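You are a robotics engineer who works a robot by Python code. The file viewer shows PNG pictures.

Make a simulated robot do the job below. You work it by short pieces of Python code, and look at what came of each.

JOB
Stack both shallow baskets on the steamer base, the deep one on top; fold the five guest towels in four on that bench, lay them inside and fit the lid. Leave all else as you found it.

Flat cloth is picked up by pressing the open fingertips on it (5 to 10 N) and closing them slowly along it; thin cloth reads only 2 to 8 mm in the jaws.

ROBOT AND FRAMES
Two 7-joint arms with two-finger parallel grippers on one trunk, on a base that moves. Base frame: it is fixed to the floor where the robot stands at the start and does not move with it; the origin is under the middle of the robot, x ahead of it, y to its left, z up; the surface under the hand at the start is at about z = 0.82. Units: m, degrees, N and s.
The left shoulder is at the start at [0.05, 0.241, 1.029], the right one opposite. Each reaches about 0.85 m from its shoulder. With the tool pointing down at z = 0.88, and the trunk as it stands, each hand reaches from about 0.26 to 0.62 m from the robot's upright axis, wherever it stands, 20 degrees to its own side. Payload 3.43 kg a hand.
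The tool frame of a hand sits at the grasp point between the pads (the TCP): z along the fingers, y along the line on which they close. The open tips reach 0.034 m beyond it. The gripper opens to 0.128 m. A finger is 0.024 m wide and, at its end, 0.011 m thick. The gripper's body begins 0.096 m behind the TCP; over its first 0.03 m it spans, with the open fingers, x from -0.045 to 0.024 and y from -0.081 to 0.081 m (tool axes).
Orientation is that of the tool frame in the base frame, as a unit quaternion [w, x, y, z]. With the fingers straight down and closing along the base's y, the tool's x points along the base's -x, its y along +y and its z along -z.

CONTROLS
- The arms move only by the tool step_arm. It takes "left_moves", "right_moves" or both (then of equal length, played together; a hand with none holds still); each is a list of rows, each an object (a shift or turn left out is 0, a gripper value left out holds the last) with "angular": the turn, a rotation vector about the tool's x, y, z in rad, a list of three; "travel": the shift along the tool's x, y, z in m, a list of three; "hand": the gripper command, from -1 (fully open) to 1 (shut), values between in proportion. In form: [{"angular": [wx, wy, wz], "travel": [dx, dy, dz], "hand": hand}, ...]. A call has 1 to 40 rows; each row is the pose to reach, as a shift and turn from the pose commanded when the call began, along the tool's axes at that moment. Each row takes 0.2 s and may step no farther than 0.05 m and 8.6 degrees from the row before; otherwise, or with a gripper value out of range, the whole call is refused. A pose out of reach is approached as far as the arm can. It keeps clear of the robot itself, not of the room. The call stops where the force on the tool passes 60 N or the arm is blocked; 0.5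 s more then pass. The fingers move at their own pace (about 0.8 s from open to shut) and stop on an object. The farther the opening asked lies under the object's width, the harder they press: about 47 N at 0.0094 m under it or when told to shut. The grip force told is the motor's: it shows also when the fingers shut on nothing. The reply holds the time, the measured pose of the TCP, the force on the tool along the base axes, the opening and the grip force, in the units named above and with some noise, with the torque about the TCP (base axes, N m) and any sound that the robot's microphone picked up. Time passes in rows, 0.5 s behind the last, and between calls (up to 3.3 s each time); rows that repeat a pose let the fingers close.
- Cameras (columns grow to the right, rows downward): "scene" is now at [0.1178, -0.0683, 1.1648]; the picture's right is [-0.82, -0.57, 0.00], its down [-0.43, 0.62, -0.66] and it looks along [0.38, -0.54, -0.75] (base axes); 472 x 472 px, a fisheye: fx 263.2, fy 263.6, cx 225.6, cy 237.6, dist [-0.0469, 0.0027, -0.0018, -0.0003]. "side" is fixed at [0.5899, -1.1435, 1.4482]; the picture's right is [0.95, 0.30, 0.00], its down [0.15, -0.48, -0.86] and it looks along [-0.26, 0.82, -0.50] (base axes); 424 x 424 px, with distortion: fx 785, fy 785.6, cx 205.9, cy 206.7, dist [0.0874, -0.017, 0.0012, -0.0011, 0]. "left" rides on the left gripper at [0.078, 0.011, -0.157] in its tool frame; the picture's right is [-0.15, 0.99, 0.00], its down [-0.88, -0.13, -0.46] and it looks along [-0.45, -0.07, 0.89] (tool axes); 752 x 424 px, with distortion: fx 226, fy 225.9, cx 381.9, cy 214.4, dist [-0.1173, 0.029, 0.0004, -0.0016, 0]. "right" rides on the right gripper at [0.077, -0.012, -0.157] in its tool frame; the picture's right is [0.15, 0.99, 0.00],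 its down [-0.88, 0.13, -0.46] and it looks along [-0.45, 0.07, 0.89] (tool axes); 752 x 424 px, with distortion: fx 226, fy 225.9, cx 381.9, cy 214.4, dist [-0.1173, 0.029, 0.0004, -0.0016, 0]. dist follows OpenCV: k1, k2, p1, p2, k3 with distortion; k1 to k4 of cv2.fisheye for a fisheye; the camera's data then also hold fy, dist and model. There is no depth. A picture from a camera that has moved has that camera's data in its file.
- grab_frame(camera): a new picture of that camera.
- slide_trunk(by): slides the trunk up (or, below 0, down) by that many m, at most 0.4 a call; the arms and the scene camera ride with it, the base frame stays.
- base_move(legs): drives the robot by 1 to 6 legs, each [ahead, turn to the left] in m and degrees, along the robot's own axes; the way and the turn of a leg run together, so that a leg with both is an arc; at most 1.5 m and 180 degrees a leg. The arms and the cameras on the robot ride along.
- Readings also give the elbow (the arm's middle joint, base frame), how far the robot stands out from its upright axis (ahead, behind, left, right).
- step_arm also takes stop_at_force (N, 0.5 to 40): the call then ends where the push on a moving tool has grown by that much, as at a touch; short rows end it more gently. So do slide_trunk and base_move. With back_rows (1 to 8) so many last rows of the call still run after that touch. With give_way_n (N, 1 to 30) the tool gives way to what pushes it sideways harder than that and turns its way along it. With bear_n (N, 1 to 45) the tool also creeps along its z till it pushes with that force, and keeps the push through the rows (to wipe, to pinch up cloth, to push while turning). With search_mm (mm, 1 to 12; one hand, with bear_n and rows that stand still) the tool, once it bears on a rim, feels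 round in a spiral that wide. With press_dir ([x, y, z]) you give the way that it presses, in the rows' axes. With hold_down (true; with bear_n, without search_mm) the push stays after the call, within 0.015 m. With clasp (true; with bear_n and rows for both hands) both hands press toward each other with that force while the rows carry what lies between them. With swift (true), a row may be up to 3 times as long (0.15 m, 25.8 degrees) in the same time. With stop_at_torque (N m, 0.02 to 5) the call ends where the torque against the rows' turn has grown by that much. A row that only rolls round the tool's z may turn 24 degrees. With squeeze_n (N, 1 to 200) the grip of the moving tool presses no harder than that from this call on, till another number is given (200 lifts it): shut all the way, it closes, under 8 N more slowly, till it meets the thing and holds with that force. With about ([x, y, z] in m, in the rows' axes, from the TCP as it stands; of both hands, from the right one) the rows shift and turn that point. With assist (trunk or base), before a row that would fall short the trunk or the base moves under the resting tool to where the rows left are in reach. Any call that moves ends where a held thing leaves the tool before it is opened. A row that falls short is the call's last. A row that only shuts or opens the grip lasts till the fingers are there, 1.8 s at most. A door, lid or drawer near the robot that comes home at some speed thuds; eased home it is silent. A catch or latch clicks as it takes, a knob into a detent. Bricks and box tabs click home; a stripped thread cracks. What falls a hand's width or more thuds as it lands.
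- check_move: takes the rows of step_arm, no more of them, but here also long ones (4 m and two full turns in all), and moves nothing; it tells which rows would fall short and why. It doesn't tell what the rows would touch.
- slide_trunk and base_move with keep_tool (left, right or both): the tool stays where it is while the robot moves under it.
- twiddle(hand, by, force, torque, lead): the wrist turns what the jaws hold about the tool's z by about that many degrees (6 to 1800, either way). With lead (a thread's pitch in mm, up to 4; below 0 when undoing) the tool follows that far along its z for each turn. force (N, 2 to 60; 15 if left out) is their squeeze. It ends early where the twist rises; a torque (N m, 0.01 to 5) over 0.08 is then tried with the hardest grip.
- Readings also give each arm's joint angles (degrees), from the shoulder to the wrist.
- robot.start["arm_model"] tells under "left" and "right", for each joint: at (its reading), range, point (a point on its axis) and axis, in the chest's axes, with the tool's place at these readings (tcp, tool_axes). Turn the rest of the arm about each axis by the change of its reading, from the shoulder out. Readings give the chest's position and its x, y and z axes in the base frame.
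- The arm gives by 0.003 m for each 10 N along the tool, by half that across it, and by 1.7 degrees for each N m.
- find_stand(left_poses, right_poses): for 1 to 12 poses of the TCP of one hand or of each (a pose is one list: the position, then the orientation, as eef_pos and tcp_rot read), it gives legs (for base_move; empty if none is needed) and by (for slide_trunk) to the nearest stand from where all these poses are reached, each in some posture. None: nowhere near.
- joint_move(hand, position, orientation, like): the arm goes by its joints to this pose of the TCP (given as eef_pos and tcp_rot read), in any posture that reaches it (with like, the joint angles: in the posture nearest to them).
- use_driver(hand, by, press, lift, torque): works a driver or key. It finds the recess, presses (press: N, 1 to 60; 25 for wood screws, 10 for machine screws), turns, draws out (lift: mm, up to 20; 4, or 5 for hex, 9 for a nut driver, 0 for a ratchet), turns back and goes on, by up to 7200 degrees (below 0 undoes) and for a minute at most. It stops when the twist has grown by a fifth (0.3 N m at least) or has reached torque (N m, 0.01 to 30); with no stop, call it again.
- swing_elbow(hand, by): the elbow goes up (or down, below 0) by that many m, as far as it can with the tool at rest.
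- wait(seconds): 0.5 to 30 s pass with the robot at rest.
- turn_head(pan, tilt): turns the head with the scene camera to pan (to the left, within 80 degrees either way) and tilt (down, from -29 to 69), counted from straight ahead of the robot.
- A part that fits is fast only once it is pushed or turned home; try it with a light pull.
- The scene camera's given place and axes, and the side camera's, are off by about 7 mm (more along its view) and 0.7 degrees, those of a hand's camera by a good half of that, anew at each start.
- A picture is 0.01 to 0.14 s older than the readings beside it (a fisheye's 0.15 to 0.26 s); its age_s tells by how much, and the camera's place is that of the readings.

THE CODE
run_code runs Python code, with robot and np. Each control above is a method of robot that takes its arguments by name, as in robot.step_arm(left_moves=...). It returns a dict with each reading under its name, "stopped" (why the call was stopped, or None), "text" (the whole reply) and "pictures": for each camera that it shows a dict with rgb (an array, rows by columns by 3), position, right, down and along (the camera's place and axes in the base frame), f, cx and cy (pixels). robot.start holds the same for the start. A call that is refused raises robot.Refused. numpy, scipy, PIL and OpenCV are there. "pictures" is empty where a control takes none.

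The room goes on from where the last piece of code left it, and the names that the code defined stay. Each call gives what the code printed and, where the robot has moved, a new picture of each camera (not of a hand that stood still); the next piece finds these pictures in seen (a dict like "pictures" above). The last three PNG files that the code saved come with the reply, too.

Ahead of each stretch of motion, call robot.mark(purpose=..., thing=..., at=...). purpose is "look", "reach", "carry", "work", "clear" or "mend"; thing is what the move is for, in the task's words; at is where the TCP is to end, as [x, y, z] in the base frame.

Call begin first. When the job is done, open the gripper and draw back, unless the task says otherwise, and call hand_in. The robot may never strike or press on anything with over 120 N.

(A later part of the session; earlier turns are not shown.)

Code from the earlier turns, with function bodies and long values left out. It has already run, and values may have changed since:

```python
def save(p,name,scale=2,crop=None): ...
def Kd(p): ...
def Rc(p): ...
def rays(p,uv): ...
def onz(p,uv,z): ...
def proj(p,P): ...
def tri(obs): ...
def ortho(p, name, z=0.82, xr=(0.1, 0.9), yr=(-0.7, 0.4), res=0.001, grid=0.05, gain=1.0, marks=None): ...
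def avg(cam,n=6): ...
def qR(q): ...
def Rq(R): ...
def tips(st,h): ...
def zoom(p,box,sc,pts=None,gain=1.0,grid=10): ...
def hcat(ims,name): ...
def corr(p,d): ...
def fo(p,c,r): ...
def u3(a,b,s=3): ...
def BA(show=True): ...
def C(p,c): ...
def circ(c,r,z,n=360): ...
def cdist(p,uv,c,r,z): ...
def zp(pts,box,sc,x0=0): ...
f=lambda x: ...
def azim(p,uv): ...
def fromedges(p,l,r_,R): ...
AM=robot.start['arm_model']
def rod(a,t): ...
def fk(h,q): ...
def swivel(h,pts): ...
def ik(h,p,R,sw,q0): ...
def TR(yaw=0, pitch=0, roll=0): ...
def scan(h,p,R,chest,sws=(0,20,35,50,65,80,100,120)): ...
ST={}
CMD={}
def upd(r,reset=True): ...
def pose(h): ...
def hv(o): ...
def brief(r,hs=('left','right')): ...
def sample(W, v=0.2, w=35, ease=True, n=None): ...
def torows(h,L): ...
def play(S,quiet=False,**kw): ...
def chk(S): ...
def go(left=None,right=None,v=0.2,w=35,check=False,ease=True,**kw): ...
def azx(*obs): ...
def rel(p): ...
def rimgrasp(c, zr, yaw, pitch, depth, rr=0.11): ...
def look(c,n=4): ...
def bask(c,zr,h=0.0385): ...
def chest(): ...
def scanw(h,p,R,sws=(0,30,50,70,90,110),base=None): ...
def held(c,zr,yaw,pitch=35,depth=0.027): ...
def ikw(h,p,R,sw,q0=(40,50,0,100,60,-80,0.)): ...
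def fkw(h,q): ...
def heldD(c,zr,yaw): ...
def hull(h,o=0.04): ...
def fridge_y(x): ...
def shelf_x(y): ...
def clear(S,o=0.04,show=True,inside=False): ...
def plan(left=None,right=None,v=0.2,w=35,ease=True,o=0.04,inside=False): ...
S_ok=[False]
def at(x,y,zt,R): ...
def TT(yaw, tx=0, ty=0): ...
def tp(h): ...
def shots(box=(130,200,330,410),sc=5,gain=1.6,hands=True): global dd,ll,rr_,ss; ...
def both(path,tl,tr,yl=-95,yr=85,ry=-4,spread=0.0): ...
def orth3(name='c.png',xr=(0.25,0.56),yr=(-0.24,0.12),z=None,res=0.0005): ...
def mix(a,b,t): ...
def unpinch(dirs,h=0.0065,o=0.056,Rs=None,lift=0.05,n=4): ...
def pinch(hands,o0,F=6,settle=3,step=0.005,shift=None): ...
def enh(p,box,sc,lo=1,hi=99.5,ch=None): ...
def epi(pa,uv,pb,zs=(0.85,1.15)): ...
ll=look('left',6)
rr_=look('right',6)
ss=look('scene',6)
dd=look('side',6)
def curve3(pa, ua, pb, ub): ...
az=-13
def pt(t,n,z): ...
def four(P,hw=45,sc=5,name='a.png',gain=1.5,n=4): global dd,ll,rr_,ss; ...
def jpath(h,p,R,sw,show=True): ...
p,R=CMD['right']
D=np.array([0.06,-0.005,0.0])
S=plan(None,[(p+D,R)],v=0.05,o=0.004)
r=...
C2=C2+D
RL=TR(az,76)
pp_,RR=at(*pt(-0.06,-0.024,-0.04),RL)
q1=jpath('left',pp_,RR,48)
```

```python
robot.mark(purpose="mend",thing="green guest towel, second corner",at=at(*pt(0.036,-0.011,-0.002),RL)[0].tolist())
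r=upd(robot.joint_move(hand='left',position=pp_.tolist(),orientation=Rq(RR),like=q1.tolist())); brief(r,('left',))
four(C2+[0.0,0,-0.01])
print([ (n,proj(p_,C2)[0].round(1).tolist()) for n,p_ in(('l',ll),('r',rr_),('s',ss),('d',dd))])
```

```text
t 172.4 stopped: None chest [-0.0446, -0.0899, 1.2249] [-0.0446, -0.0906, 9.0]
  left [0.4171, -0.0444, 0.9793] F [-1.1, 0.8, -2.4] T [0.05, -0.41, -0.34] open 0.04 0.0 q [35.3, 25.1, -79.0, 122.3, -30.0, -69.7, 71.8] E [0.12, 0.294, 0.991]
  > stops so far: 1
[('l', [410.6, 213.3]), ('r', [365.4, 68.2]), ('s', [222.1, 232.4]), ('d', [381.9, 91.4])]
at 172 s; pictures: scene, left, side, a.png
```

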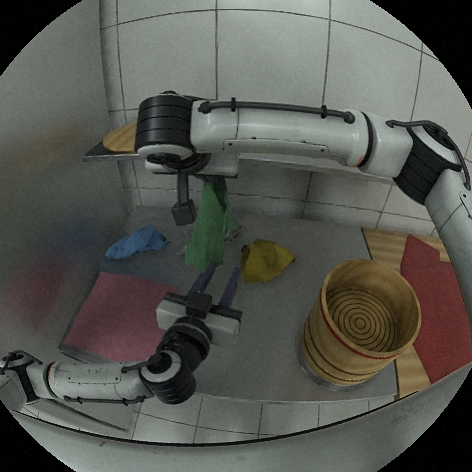

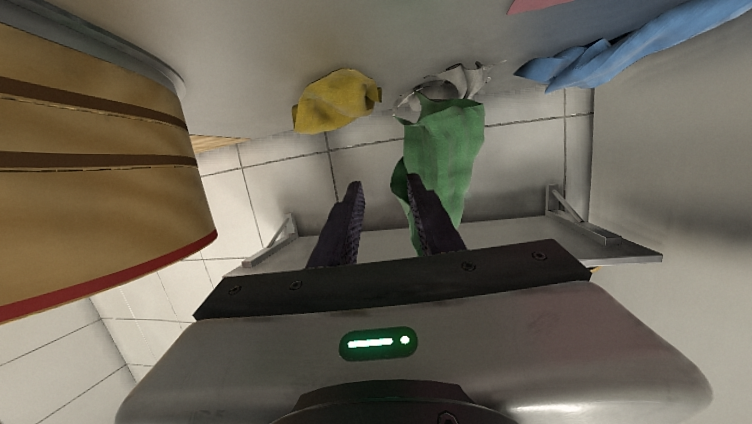

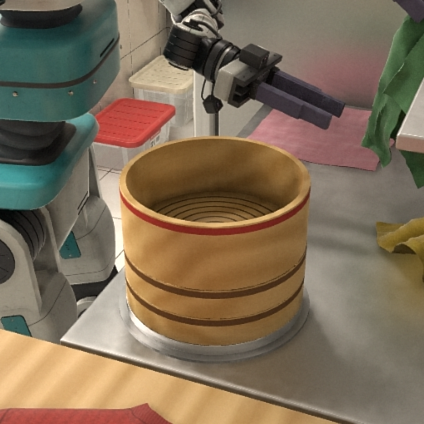

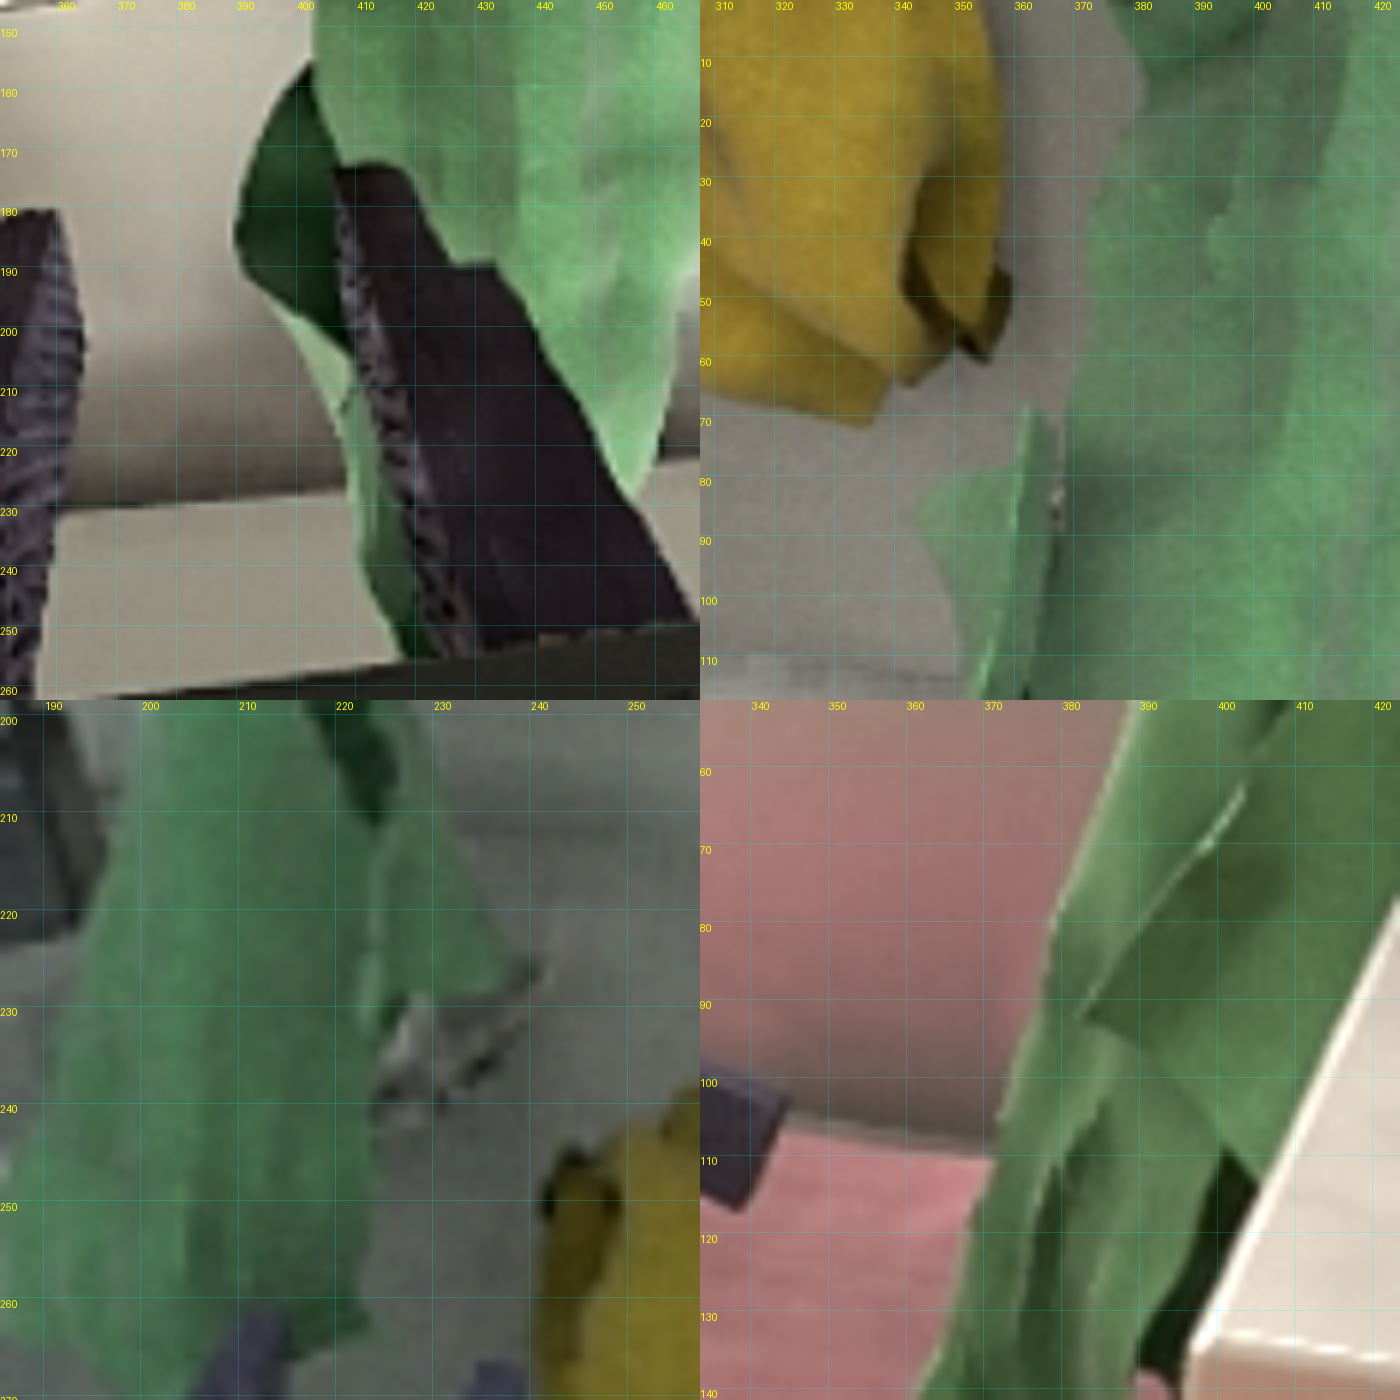

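```python
WL=[at(*pt(-0.03,-0.03,-0.045),RL),at(*pt(0.026,-0.030,-0.045),RL),at(*pt(0.034,-0.014,-0.037),RL),at(*pt(0.036,-0.013,-0.003),RL)]
S=plan(WL,None,v=[0.08,0.07,0.025,0.04],w=30,o=0.04)
if S_ok[0]: r=play(S)
four(C2+[0.01,0,0.0])
```

```text
clear: {'l.elbowworst': '0.056@1'} hands 0.050@16
check: 16 rows; every row is in reach
t 176.0 stopped: None chest [-0.0446, -0.0898, 1.2245] [-0.0446, -0.0906, 9.0]
  left [0.513, -0.0552, 1.0165] F [-1.6, 1.9, -3.0] T [-0.17, -0.48, -0.5] open 0.04 0.0 q [47.0, 19.1, -73.1, 108.6, -15.8, -62.3, 68.3] E [0.177, 0.272, 1.025]
  > left joints allow a turn about the tool's z of: [320.0, -110.0]
  > stops so far: 1
at 176 s; pictures: scene, left, side, a.png
```

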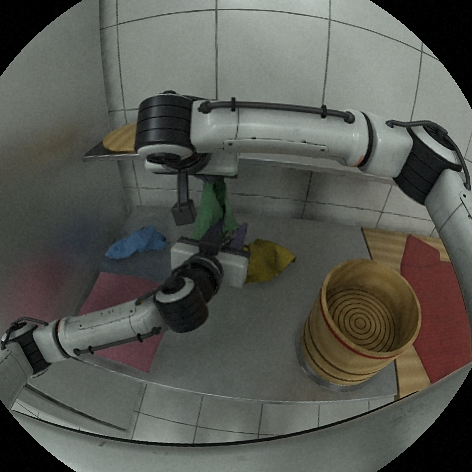

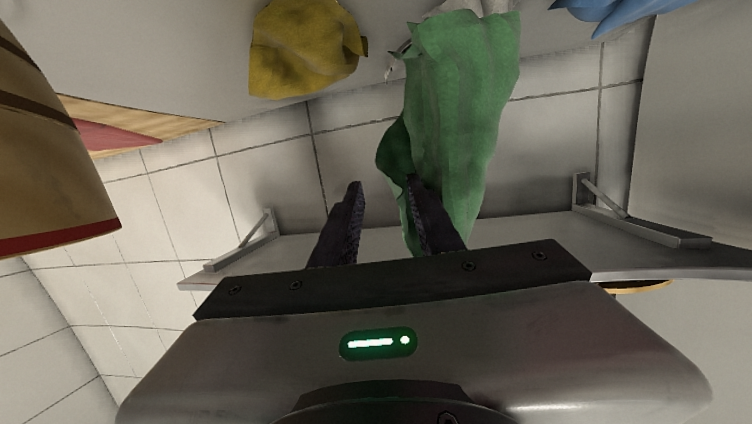

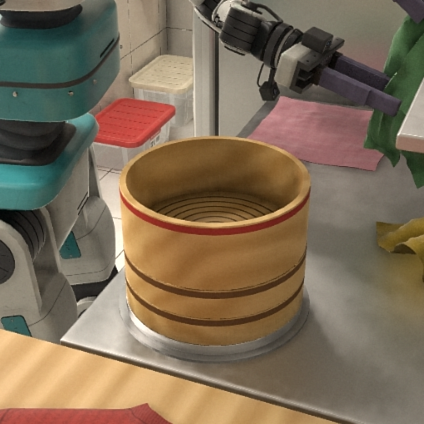

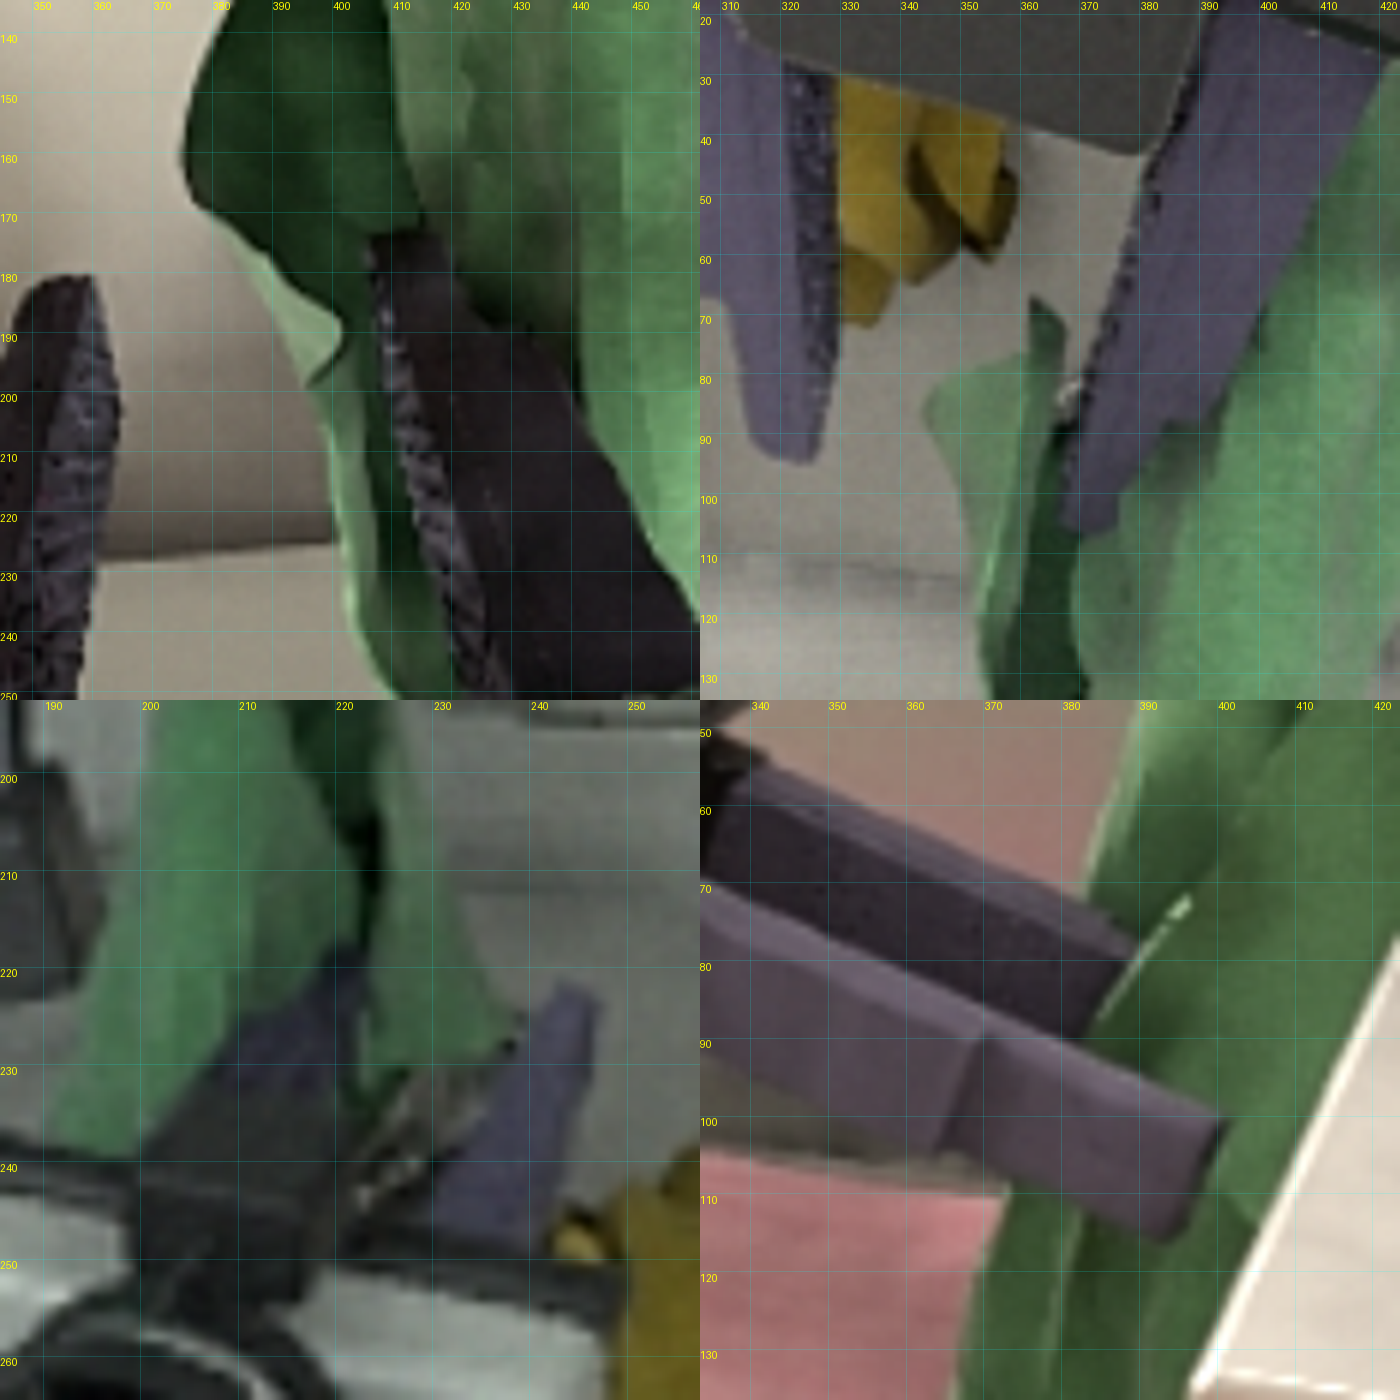

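```python
p,R=at(*pt(0.038,-0.008,-0.005),RL)
r=play({'left':[(p,R,0.026),(p,R,0.0),(p,R,0.0)]})
four(C2+[0.01,0,0.0])
```

```text
t 177.2 stopped: None chest [-0.0445, -0.0898, 1.2245] [-0.0446, -0.0906, 9.0]
  left [0.5161, -0.0505, 1.0141] F [-1.3, 0.3, -0.9] T [0.07, -0.34, -0.22] open 0.0018 47.0 q [46.9, 19.7, -72.9, 108.2, -15.7, -61.2, 68.5] E [0.175, 0.275, 1.025]
  > left_mean force: [-1.33, 0.3, -1.02]
  > right_mean force: [0.88, -3.76, -3.48]
  > left joints allow a turn about the tool's z of: [320.0, -110.0]
  > stops so far: 1
at 178 s; pictures: scene, left, side, a.png
```

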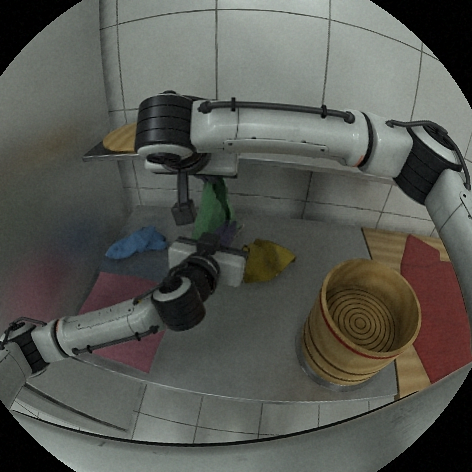

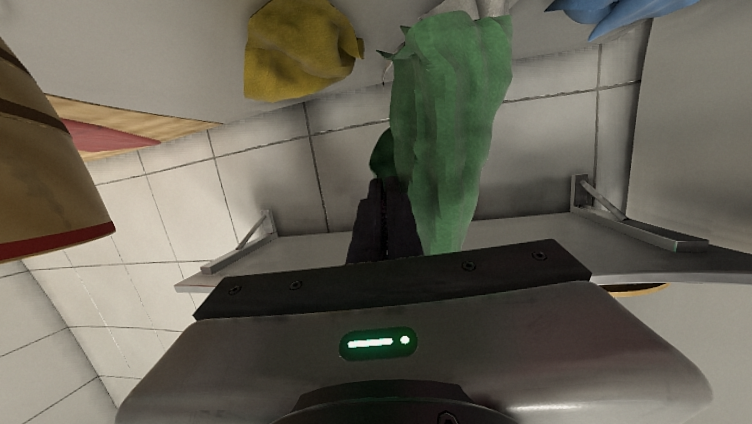

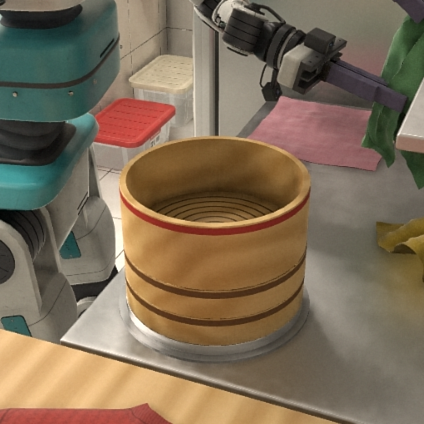

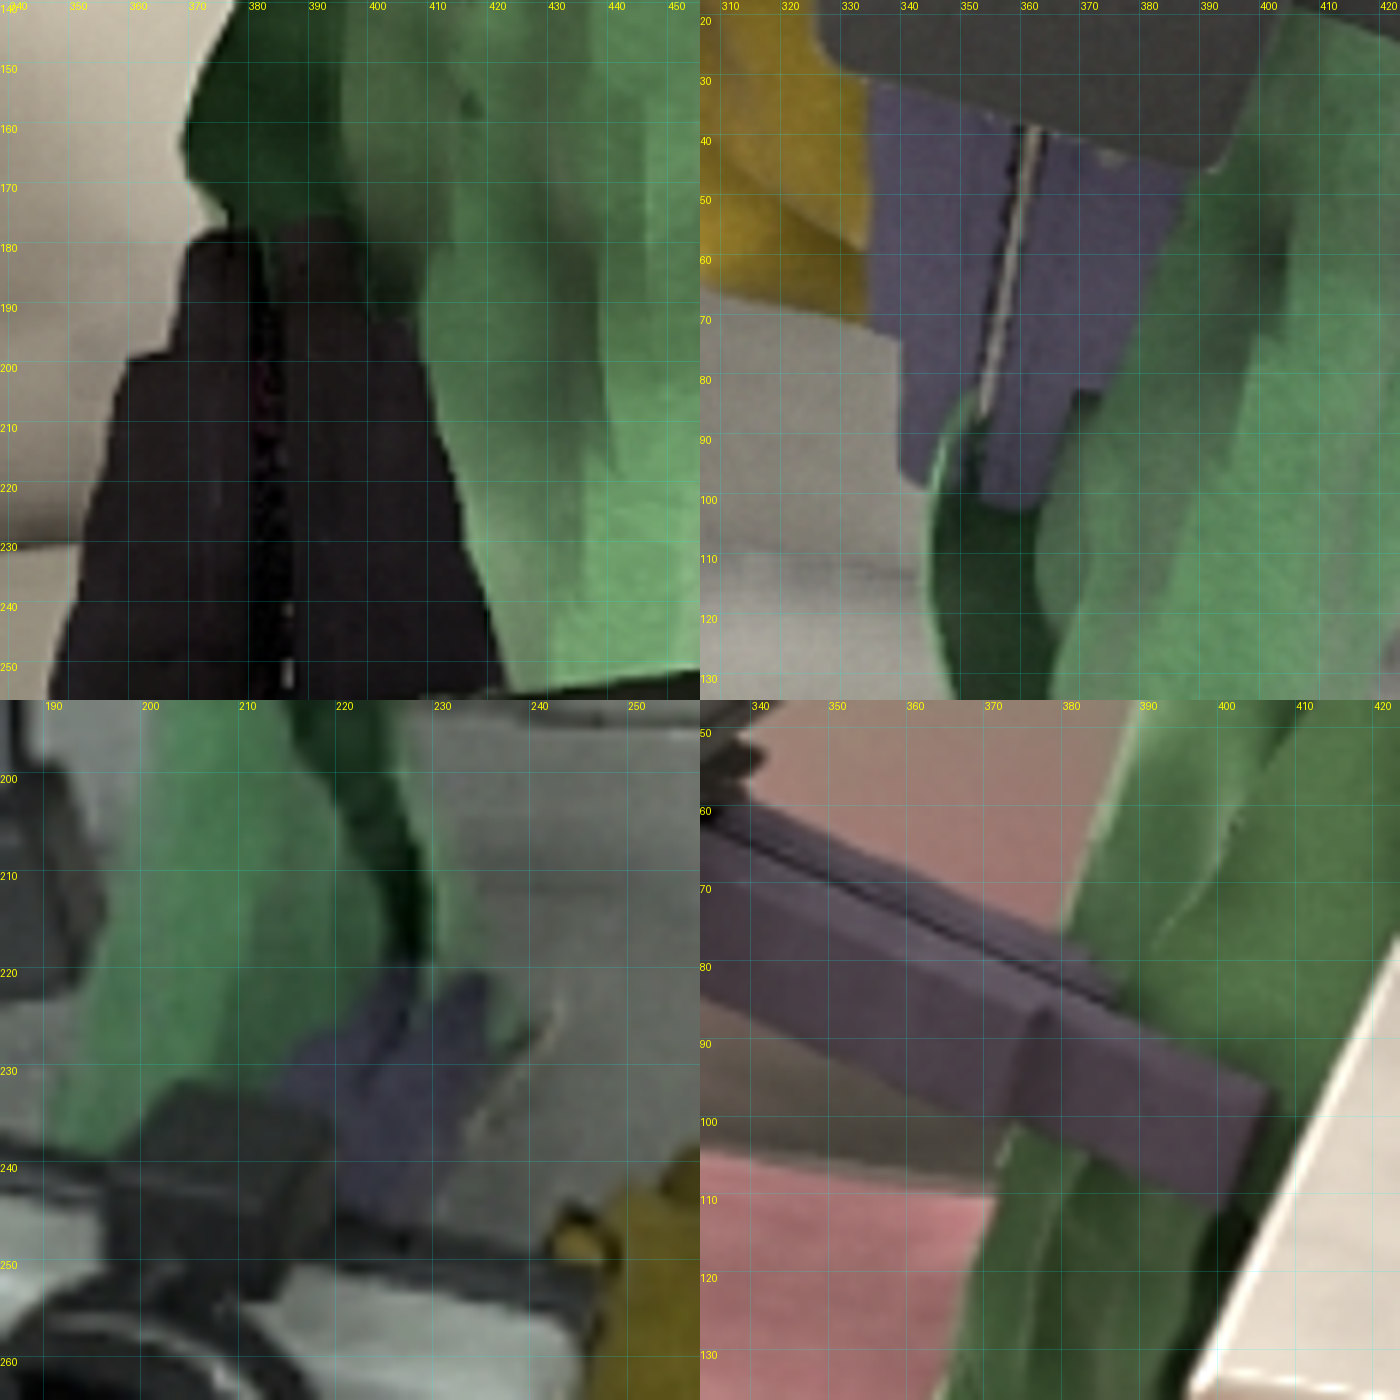

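```python
pr,Rr=CMD['right']; pl,Rl=CMD['left']; tl=tp('left')
r=play({'right':[(pr,Rr,0.04)]},quiet=True)
WR=[(pr+[-0.025,-0.02,0.035],Rr,0.04),at(0.49,-0.17,1.17,TR(12,52)),at(0.46,-0.24,1.13,TR(22,58)),at(0.44,-0.24,1.12,TR(25,60))]
WL=[(pl+[-0.005,0,0],Rl),at(tl[0]-0.03,tl[1]+0.02,1.01,TR(-18,66)),at(0.50,0.0,1.09,TT(-65,48)),at(0.505,0.02,1.19,TT(-120,35))]
S=plan(WL,WR,v=0.16,w=36,o=0.02)
robot.mark(purpose="mend",thing="green guest towel, hang it from its corner",at=WL[-1][0].tolist())
if S_ok[0]: r=play(S)
```

```text
clear: {'l.elbowworst': '0.026@8', 'r.shelf': '0.053@1'} hands 0.066@1
check: 24 rows; right hand would fall short: row 13, 14, 15, 16, 17, 18, 19, 20, 21, 22, 23, 24 (row 13: joint 4 at its end (1 is at the shoulder); short by 0.006 m and 1.0 degrees; the last pose is in reach with the trunk moved by -0.1 m; with assist the robot looks for a place from which the rows are in reach)
at 179 s; pictures: scene, right, side
```

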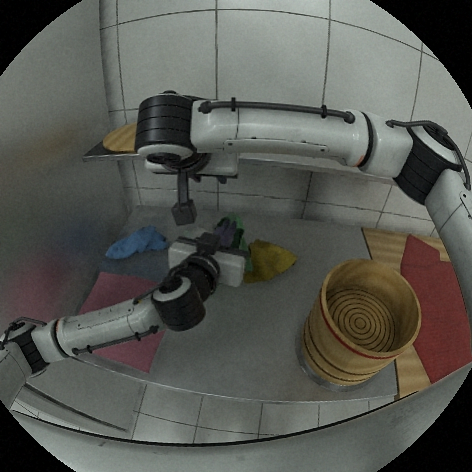

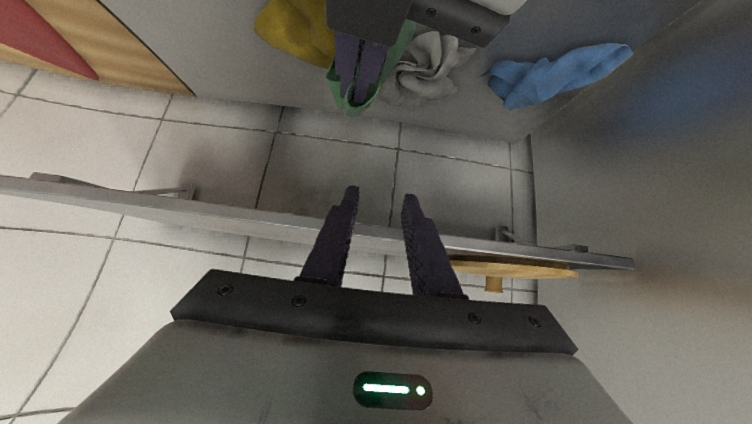

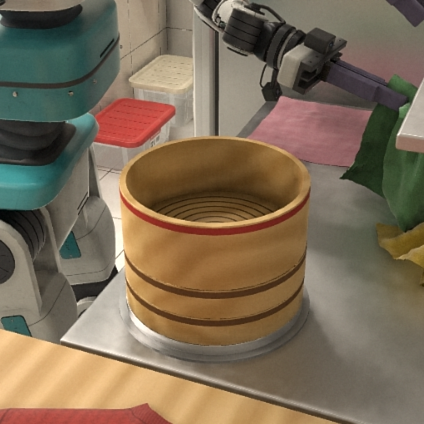

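```python
from PIL import Image
ll=look('left',4); rr_=look('right',4); ss=look('scene',4); dd=look('side',4)
def sv(p,name,sc=2,gain=1.0):
    im=np.clip(np.array(p['rgb'],float)*gain,0,255).astype(np.uint8)
    Image.fromarray(im).resize((im.shape[1]*sc,im.shape[0]*sc),Image.LANCZOS).save(name)
sv(ss,'s.png',2); sv(dd,'d.png',2)
im=np.vstack([ll['rgb'],rr_['rgb']]).astype(np.uint8); Image.fromarray(im).resize((int(752*1.5),int(848*1.5)),Image.LANCZOS).save('h.png')
print(tp('left'),tp('right'))
```

```text
[ 0.54830462 -0.05800035  1.00578244] [ 0.554542   -0.01505223  1.1196487 ]
at 182 s; pictures: s.png, d.png, h.png
```

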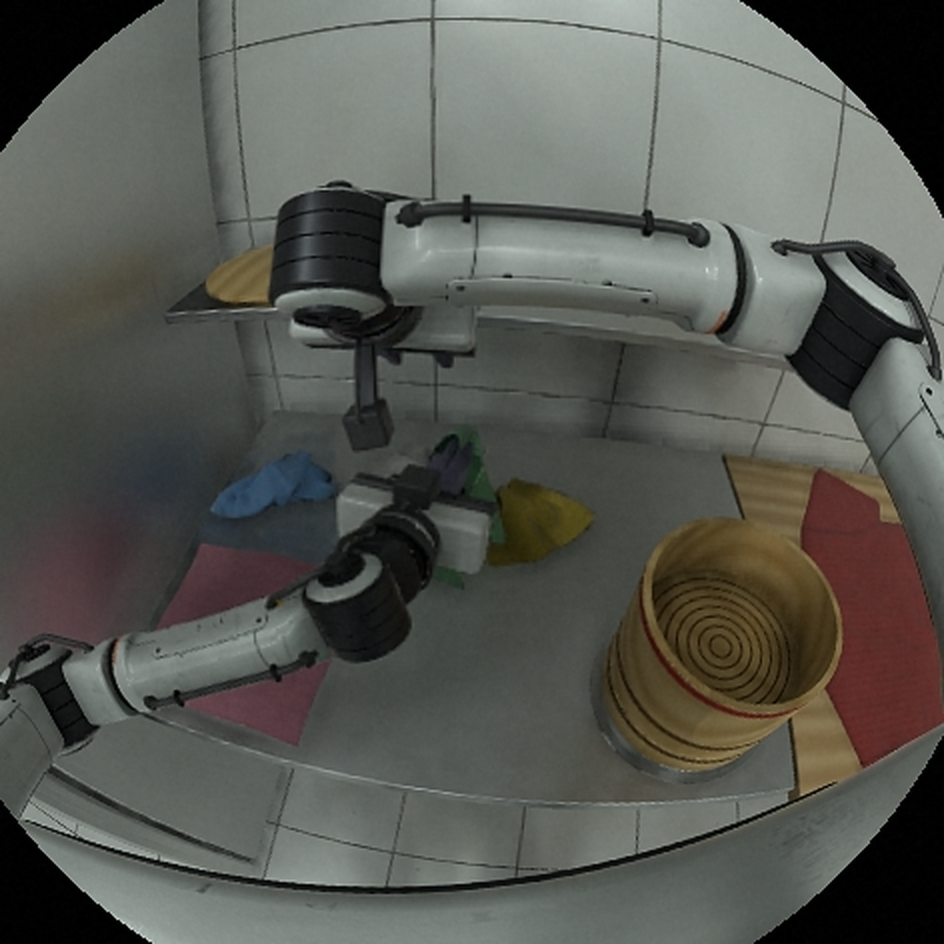

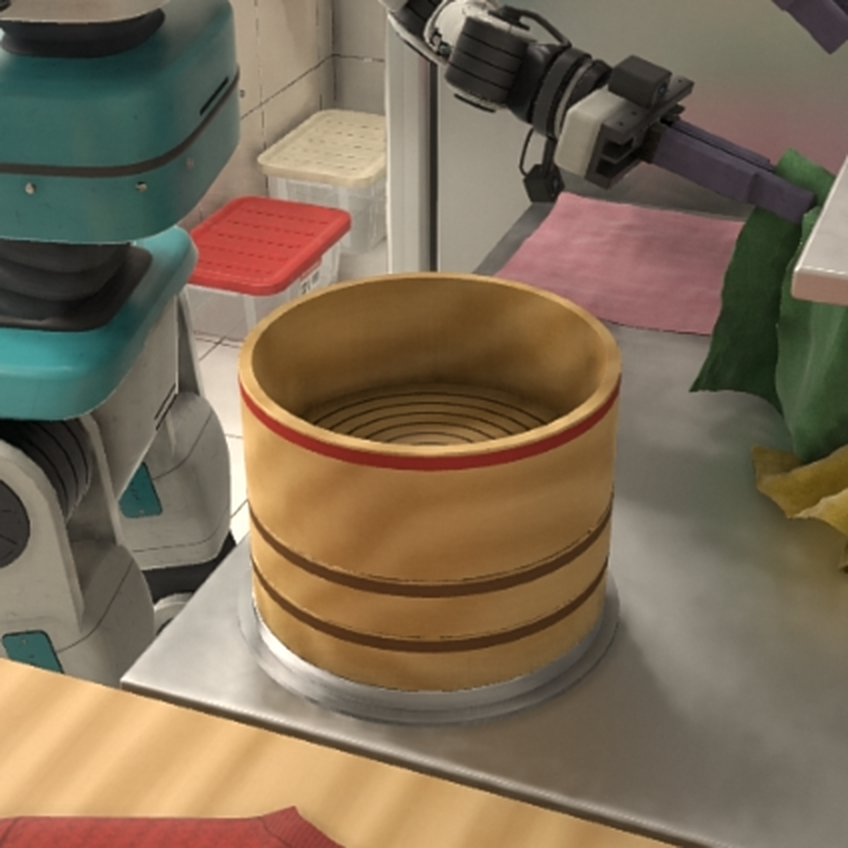

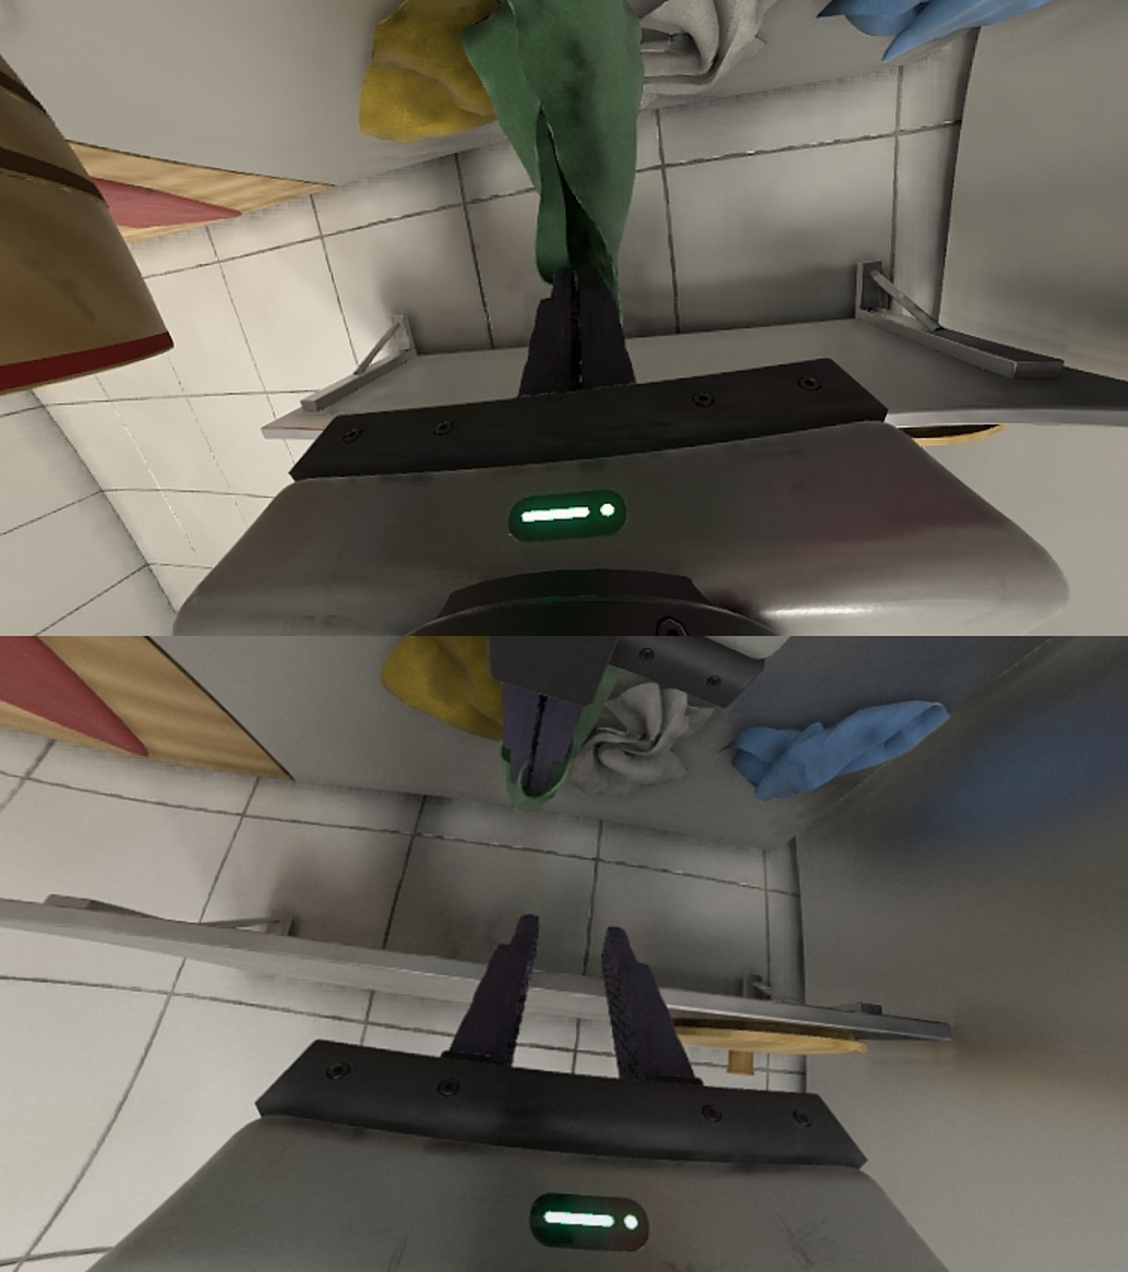

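```python
pr,Rr=CMD['right']; pl,Rl=CMD['left']; tl=tp('left')
WR=[(pr+[-0.025,-0.02,0.035],Rr), at(0.50,-0.16,1.15,TR(10,48)), at(0.49,-0.18,1.10,TR(16,50)), at(0.48,-0.16,1.04,TR(20,52))]
WL=[(pl,Rl), at(tl[0]-0.03,tl[1]+0.02,1.01,TR(-18,66)), at(0.50,0,1.09,TT(-65,48)), at(0.505,0.02,1.19,TT(-120,35))]
S=plan(WL,WR,v=0.2,w=38)
for h in('left','right'):
    p,R=S[h][-1][:2]; print(h,(p-0.236*R[:,2]).round(3), R.round(2).tolist())
print(ST['left_joint angles'],ST['right_joint angles'],AM['left']['range'],AM['right']['range'])
```

```text
clear: {'l.elbowworst': '0.026@7', 'r.shelf': '0.056@1'} hands 0.069@1
check: 22 rows; every row is in reach
left [0.35  0.02  1.411] [[0.41, 0.71, 0.57], [0.87, -0.5, 0.0], [0.29, 0.5, -0.82]]
right [ 0.28  -0.233  1.206] [[-0.58, -0.34, 0.74], [-0.21, 0.94, 0.27], [-0.79, 0.0, -0.62]]
[46.9, 19.8, -72.9, 108.2, -15.7, -61.2, 68.5] [101.9, 7.7, -91.0, 92.1, 52.1, -96.2, 94.9] [[-66.0, 170.0], [-23.0, 147.0], [-147.0, 147.0], [2.0, 144.0], [-164.0, 164.0], [-115.0, 115.0], [-172.0, 172.0]] [[-66.0, 170.0], [-23.0, 147.0], [-147.0, 147.0], [2.0, 144.0], [-164.0, 164.0], [-115.0, 115.0], [-172.0, 172.0]]
at 182 s; pictures: scene, side
```

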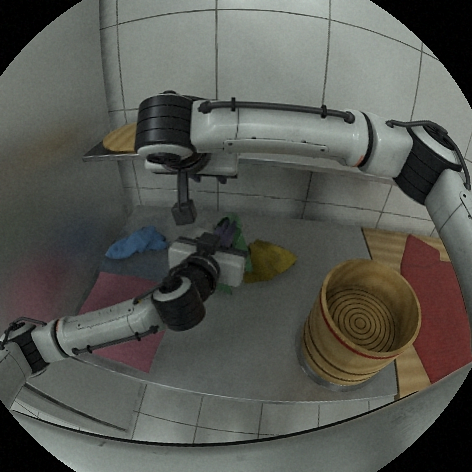

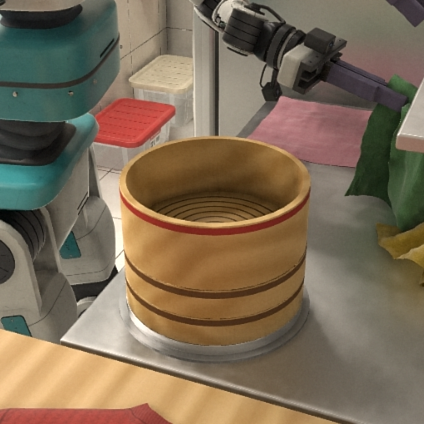

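```python
robot.mark(purpose='carry',thing='green guest towel',at=WL[-1][0].round(3).tolist())
r=play(S)
ll=look('left',4); rr_=look('right',4); ss=look('scene',4); dd=look('side',4)
sv(ss,'s.png',2,1.3); sv(dd,'d.png',2)
im=np.vstack([ll['rgb'],rr_['rgb']]).astype(float)*1.4; Image.fromarray(np.clip(im,0,255).astype(np.uint8)).resize((int(752*1.5),int(848*1.5)),Image.LANCZOS).save('h.png')
```

```text
t 186.8 stopped: None chest [-0.0445, -0.0897, 1.225] [-0.0446, -0.0906, 9.0]
  left [0.4865, 0.02, 1.2174] F [-3.4, 0.5, -2.8] T [0.08, -0.66, -0.45] open 0.0018 47.3 q [105.2, 19.1, -74.6, 93.8, 73.7, -94.8, -56.1] E [0.241, 0.281, 1.309]
  right [0.4547, -0.1686, 1.0606] F [0.1, -2.8, -2.5] T [0.5, -0.63, 0.63] open 0.0396 0.1 q [89.1, 55.2, -93.7, 138.1, 35.3, -74.0, 80.6] E [0.268, -0.532, 1.221]
  > left joints allow a turn about the tool's z of: [110.0, -240.0]
  > right joints allow a turn about the tool's z of: [180.0, -290.0]
  > stops so far: 1
at 188 s; pictures: scene, right, left, side, s.png, d.png, h.png
```

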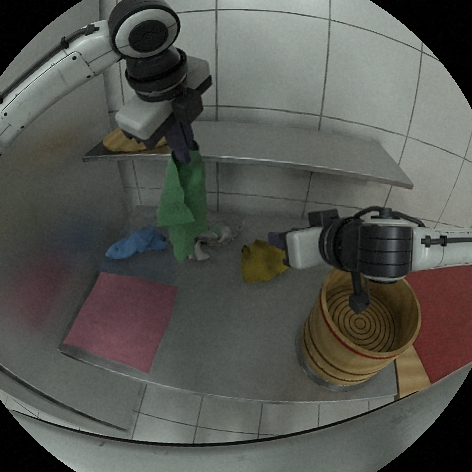

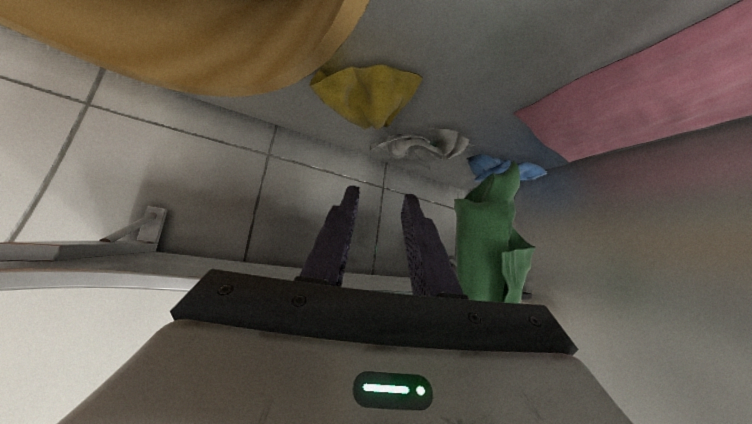

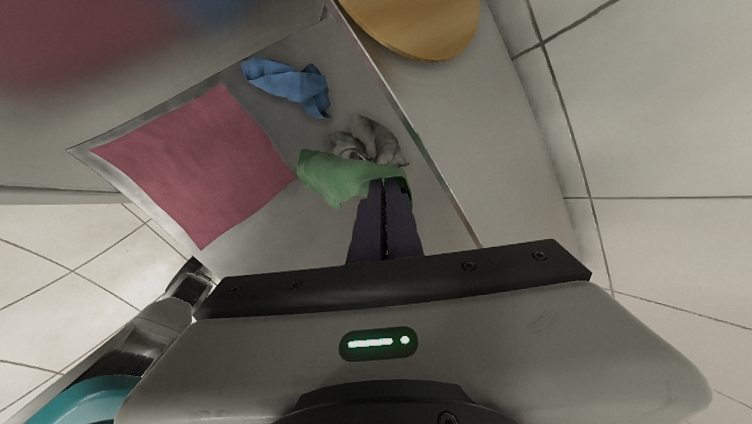

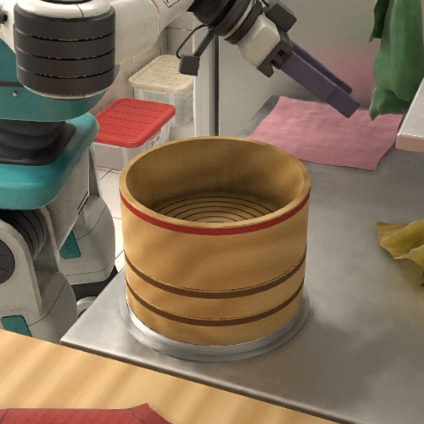

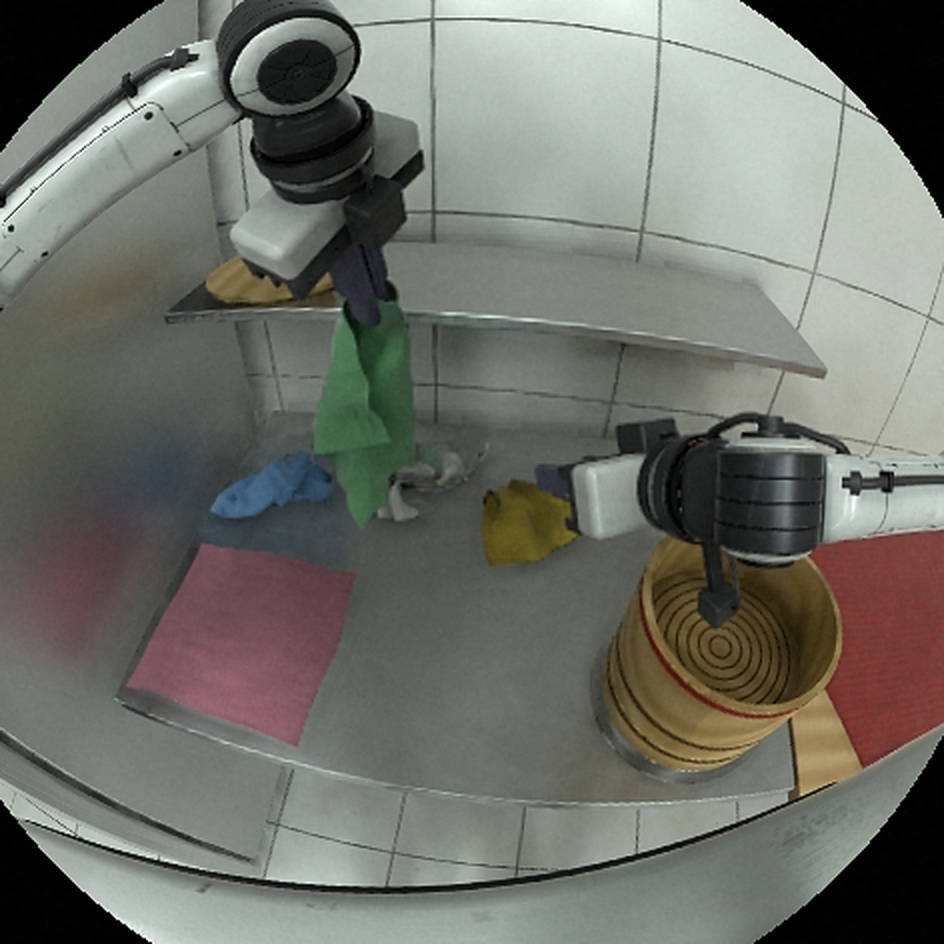

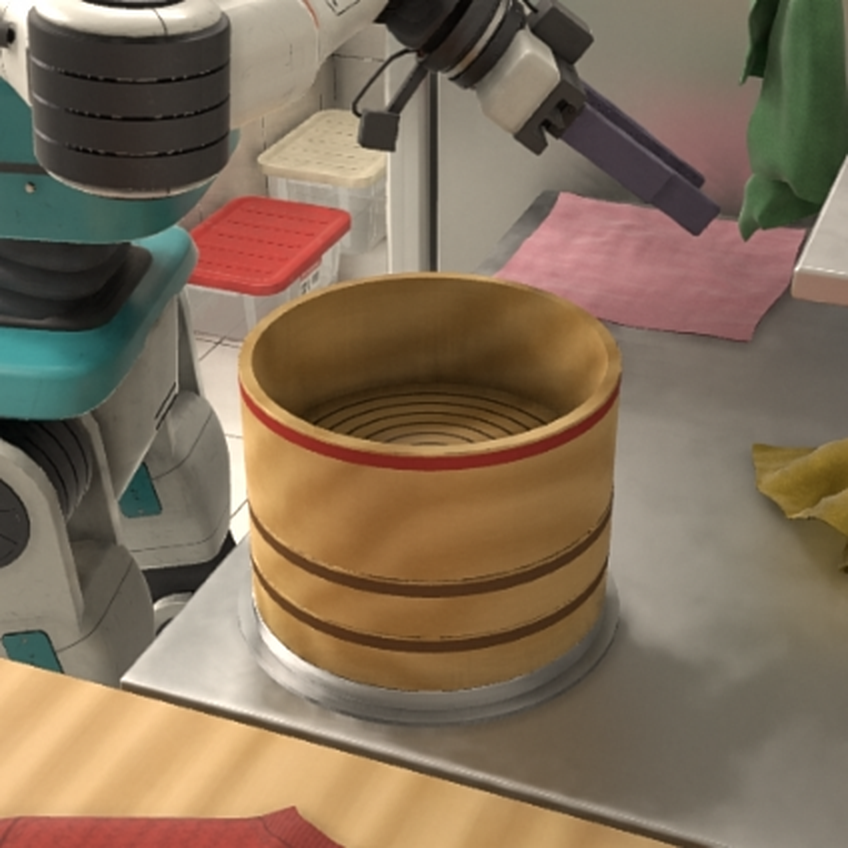

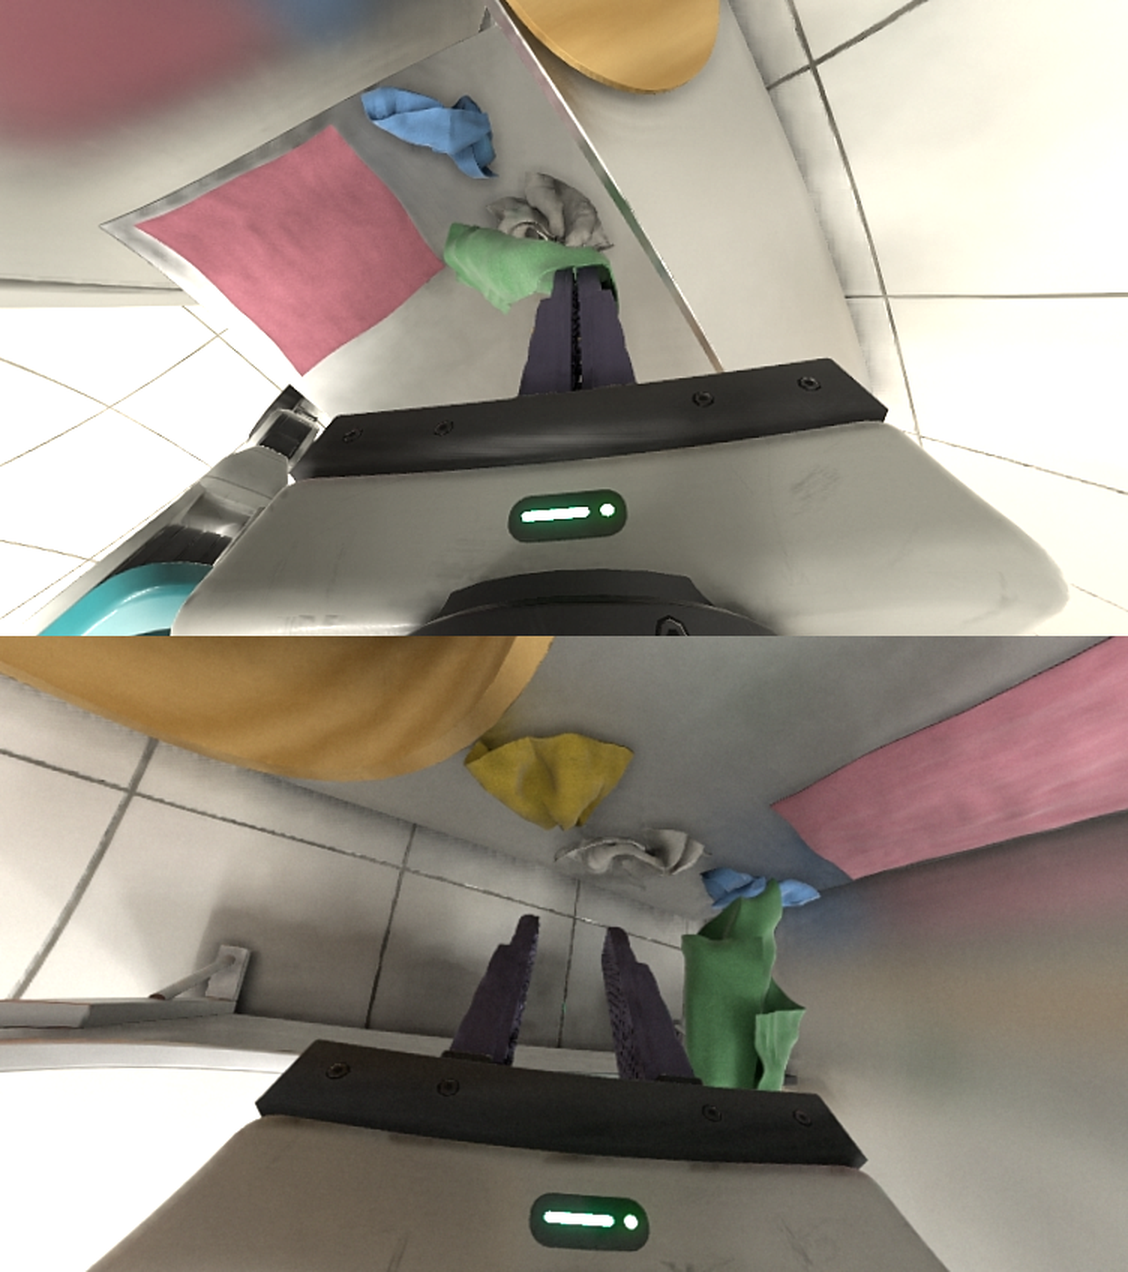

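```python
ll=look('left',8); rr_=look('right',8); ss=look('scene',8); dd=look('side',6)
zoom(ss,(140,130,230,275),8,None,1.9).save('a.png')
zoom(rr_,(440,150,550,310),7,None,2.2).save('b.png')
hcat([zoom(dd,(350,0,424,135),7,None,1.6),zoom(ll,(285,135,425,225),6,None,1.4)],'c.png')
```

```text
at 188 s; pictures: a.png, b.png, c.png
```

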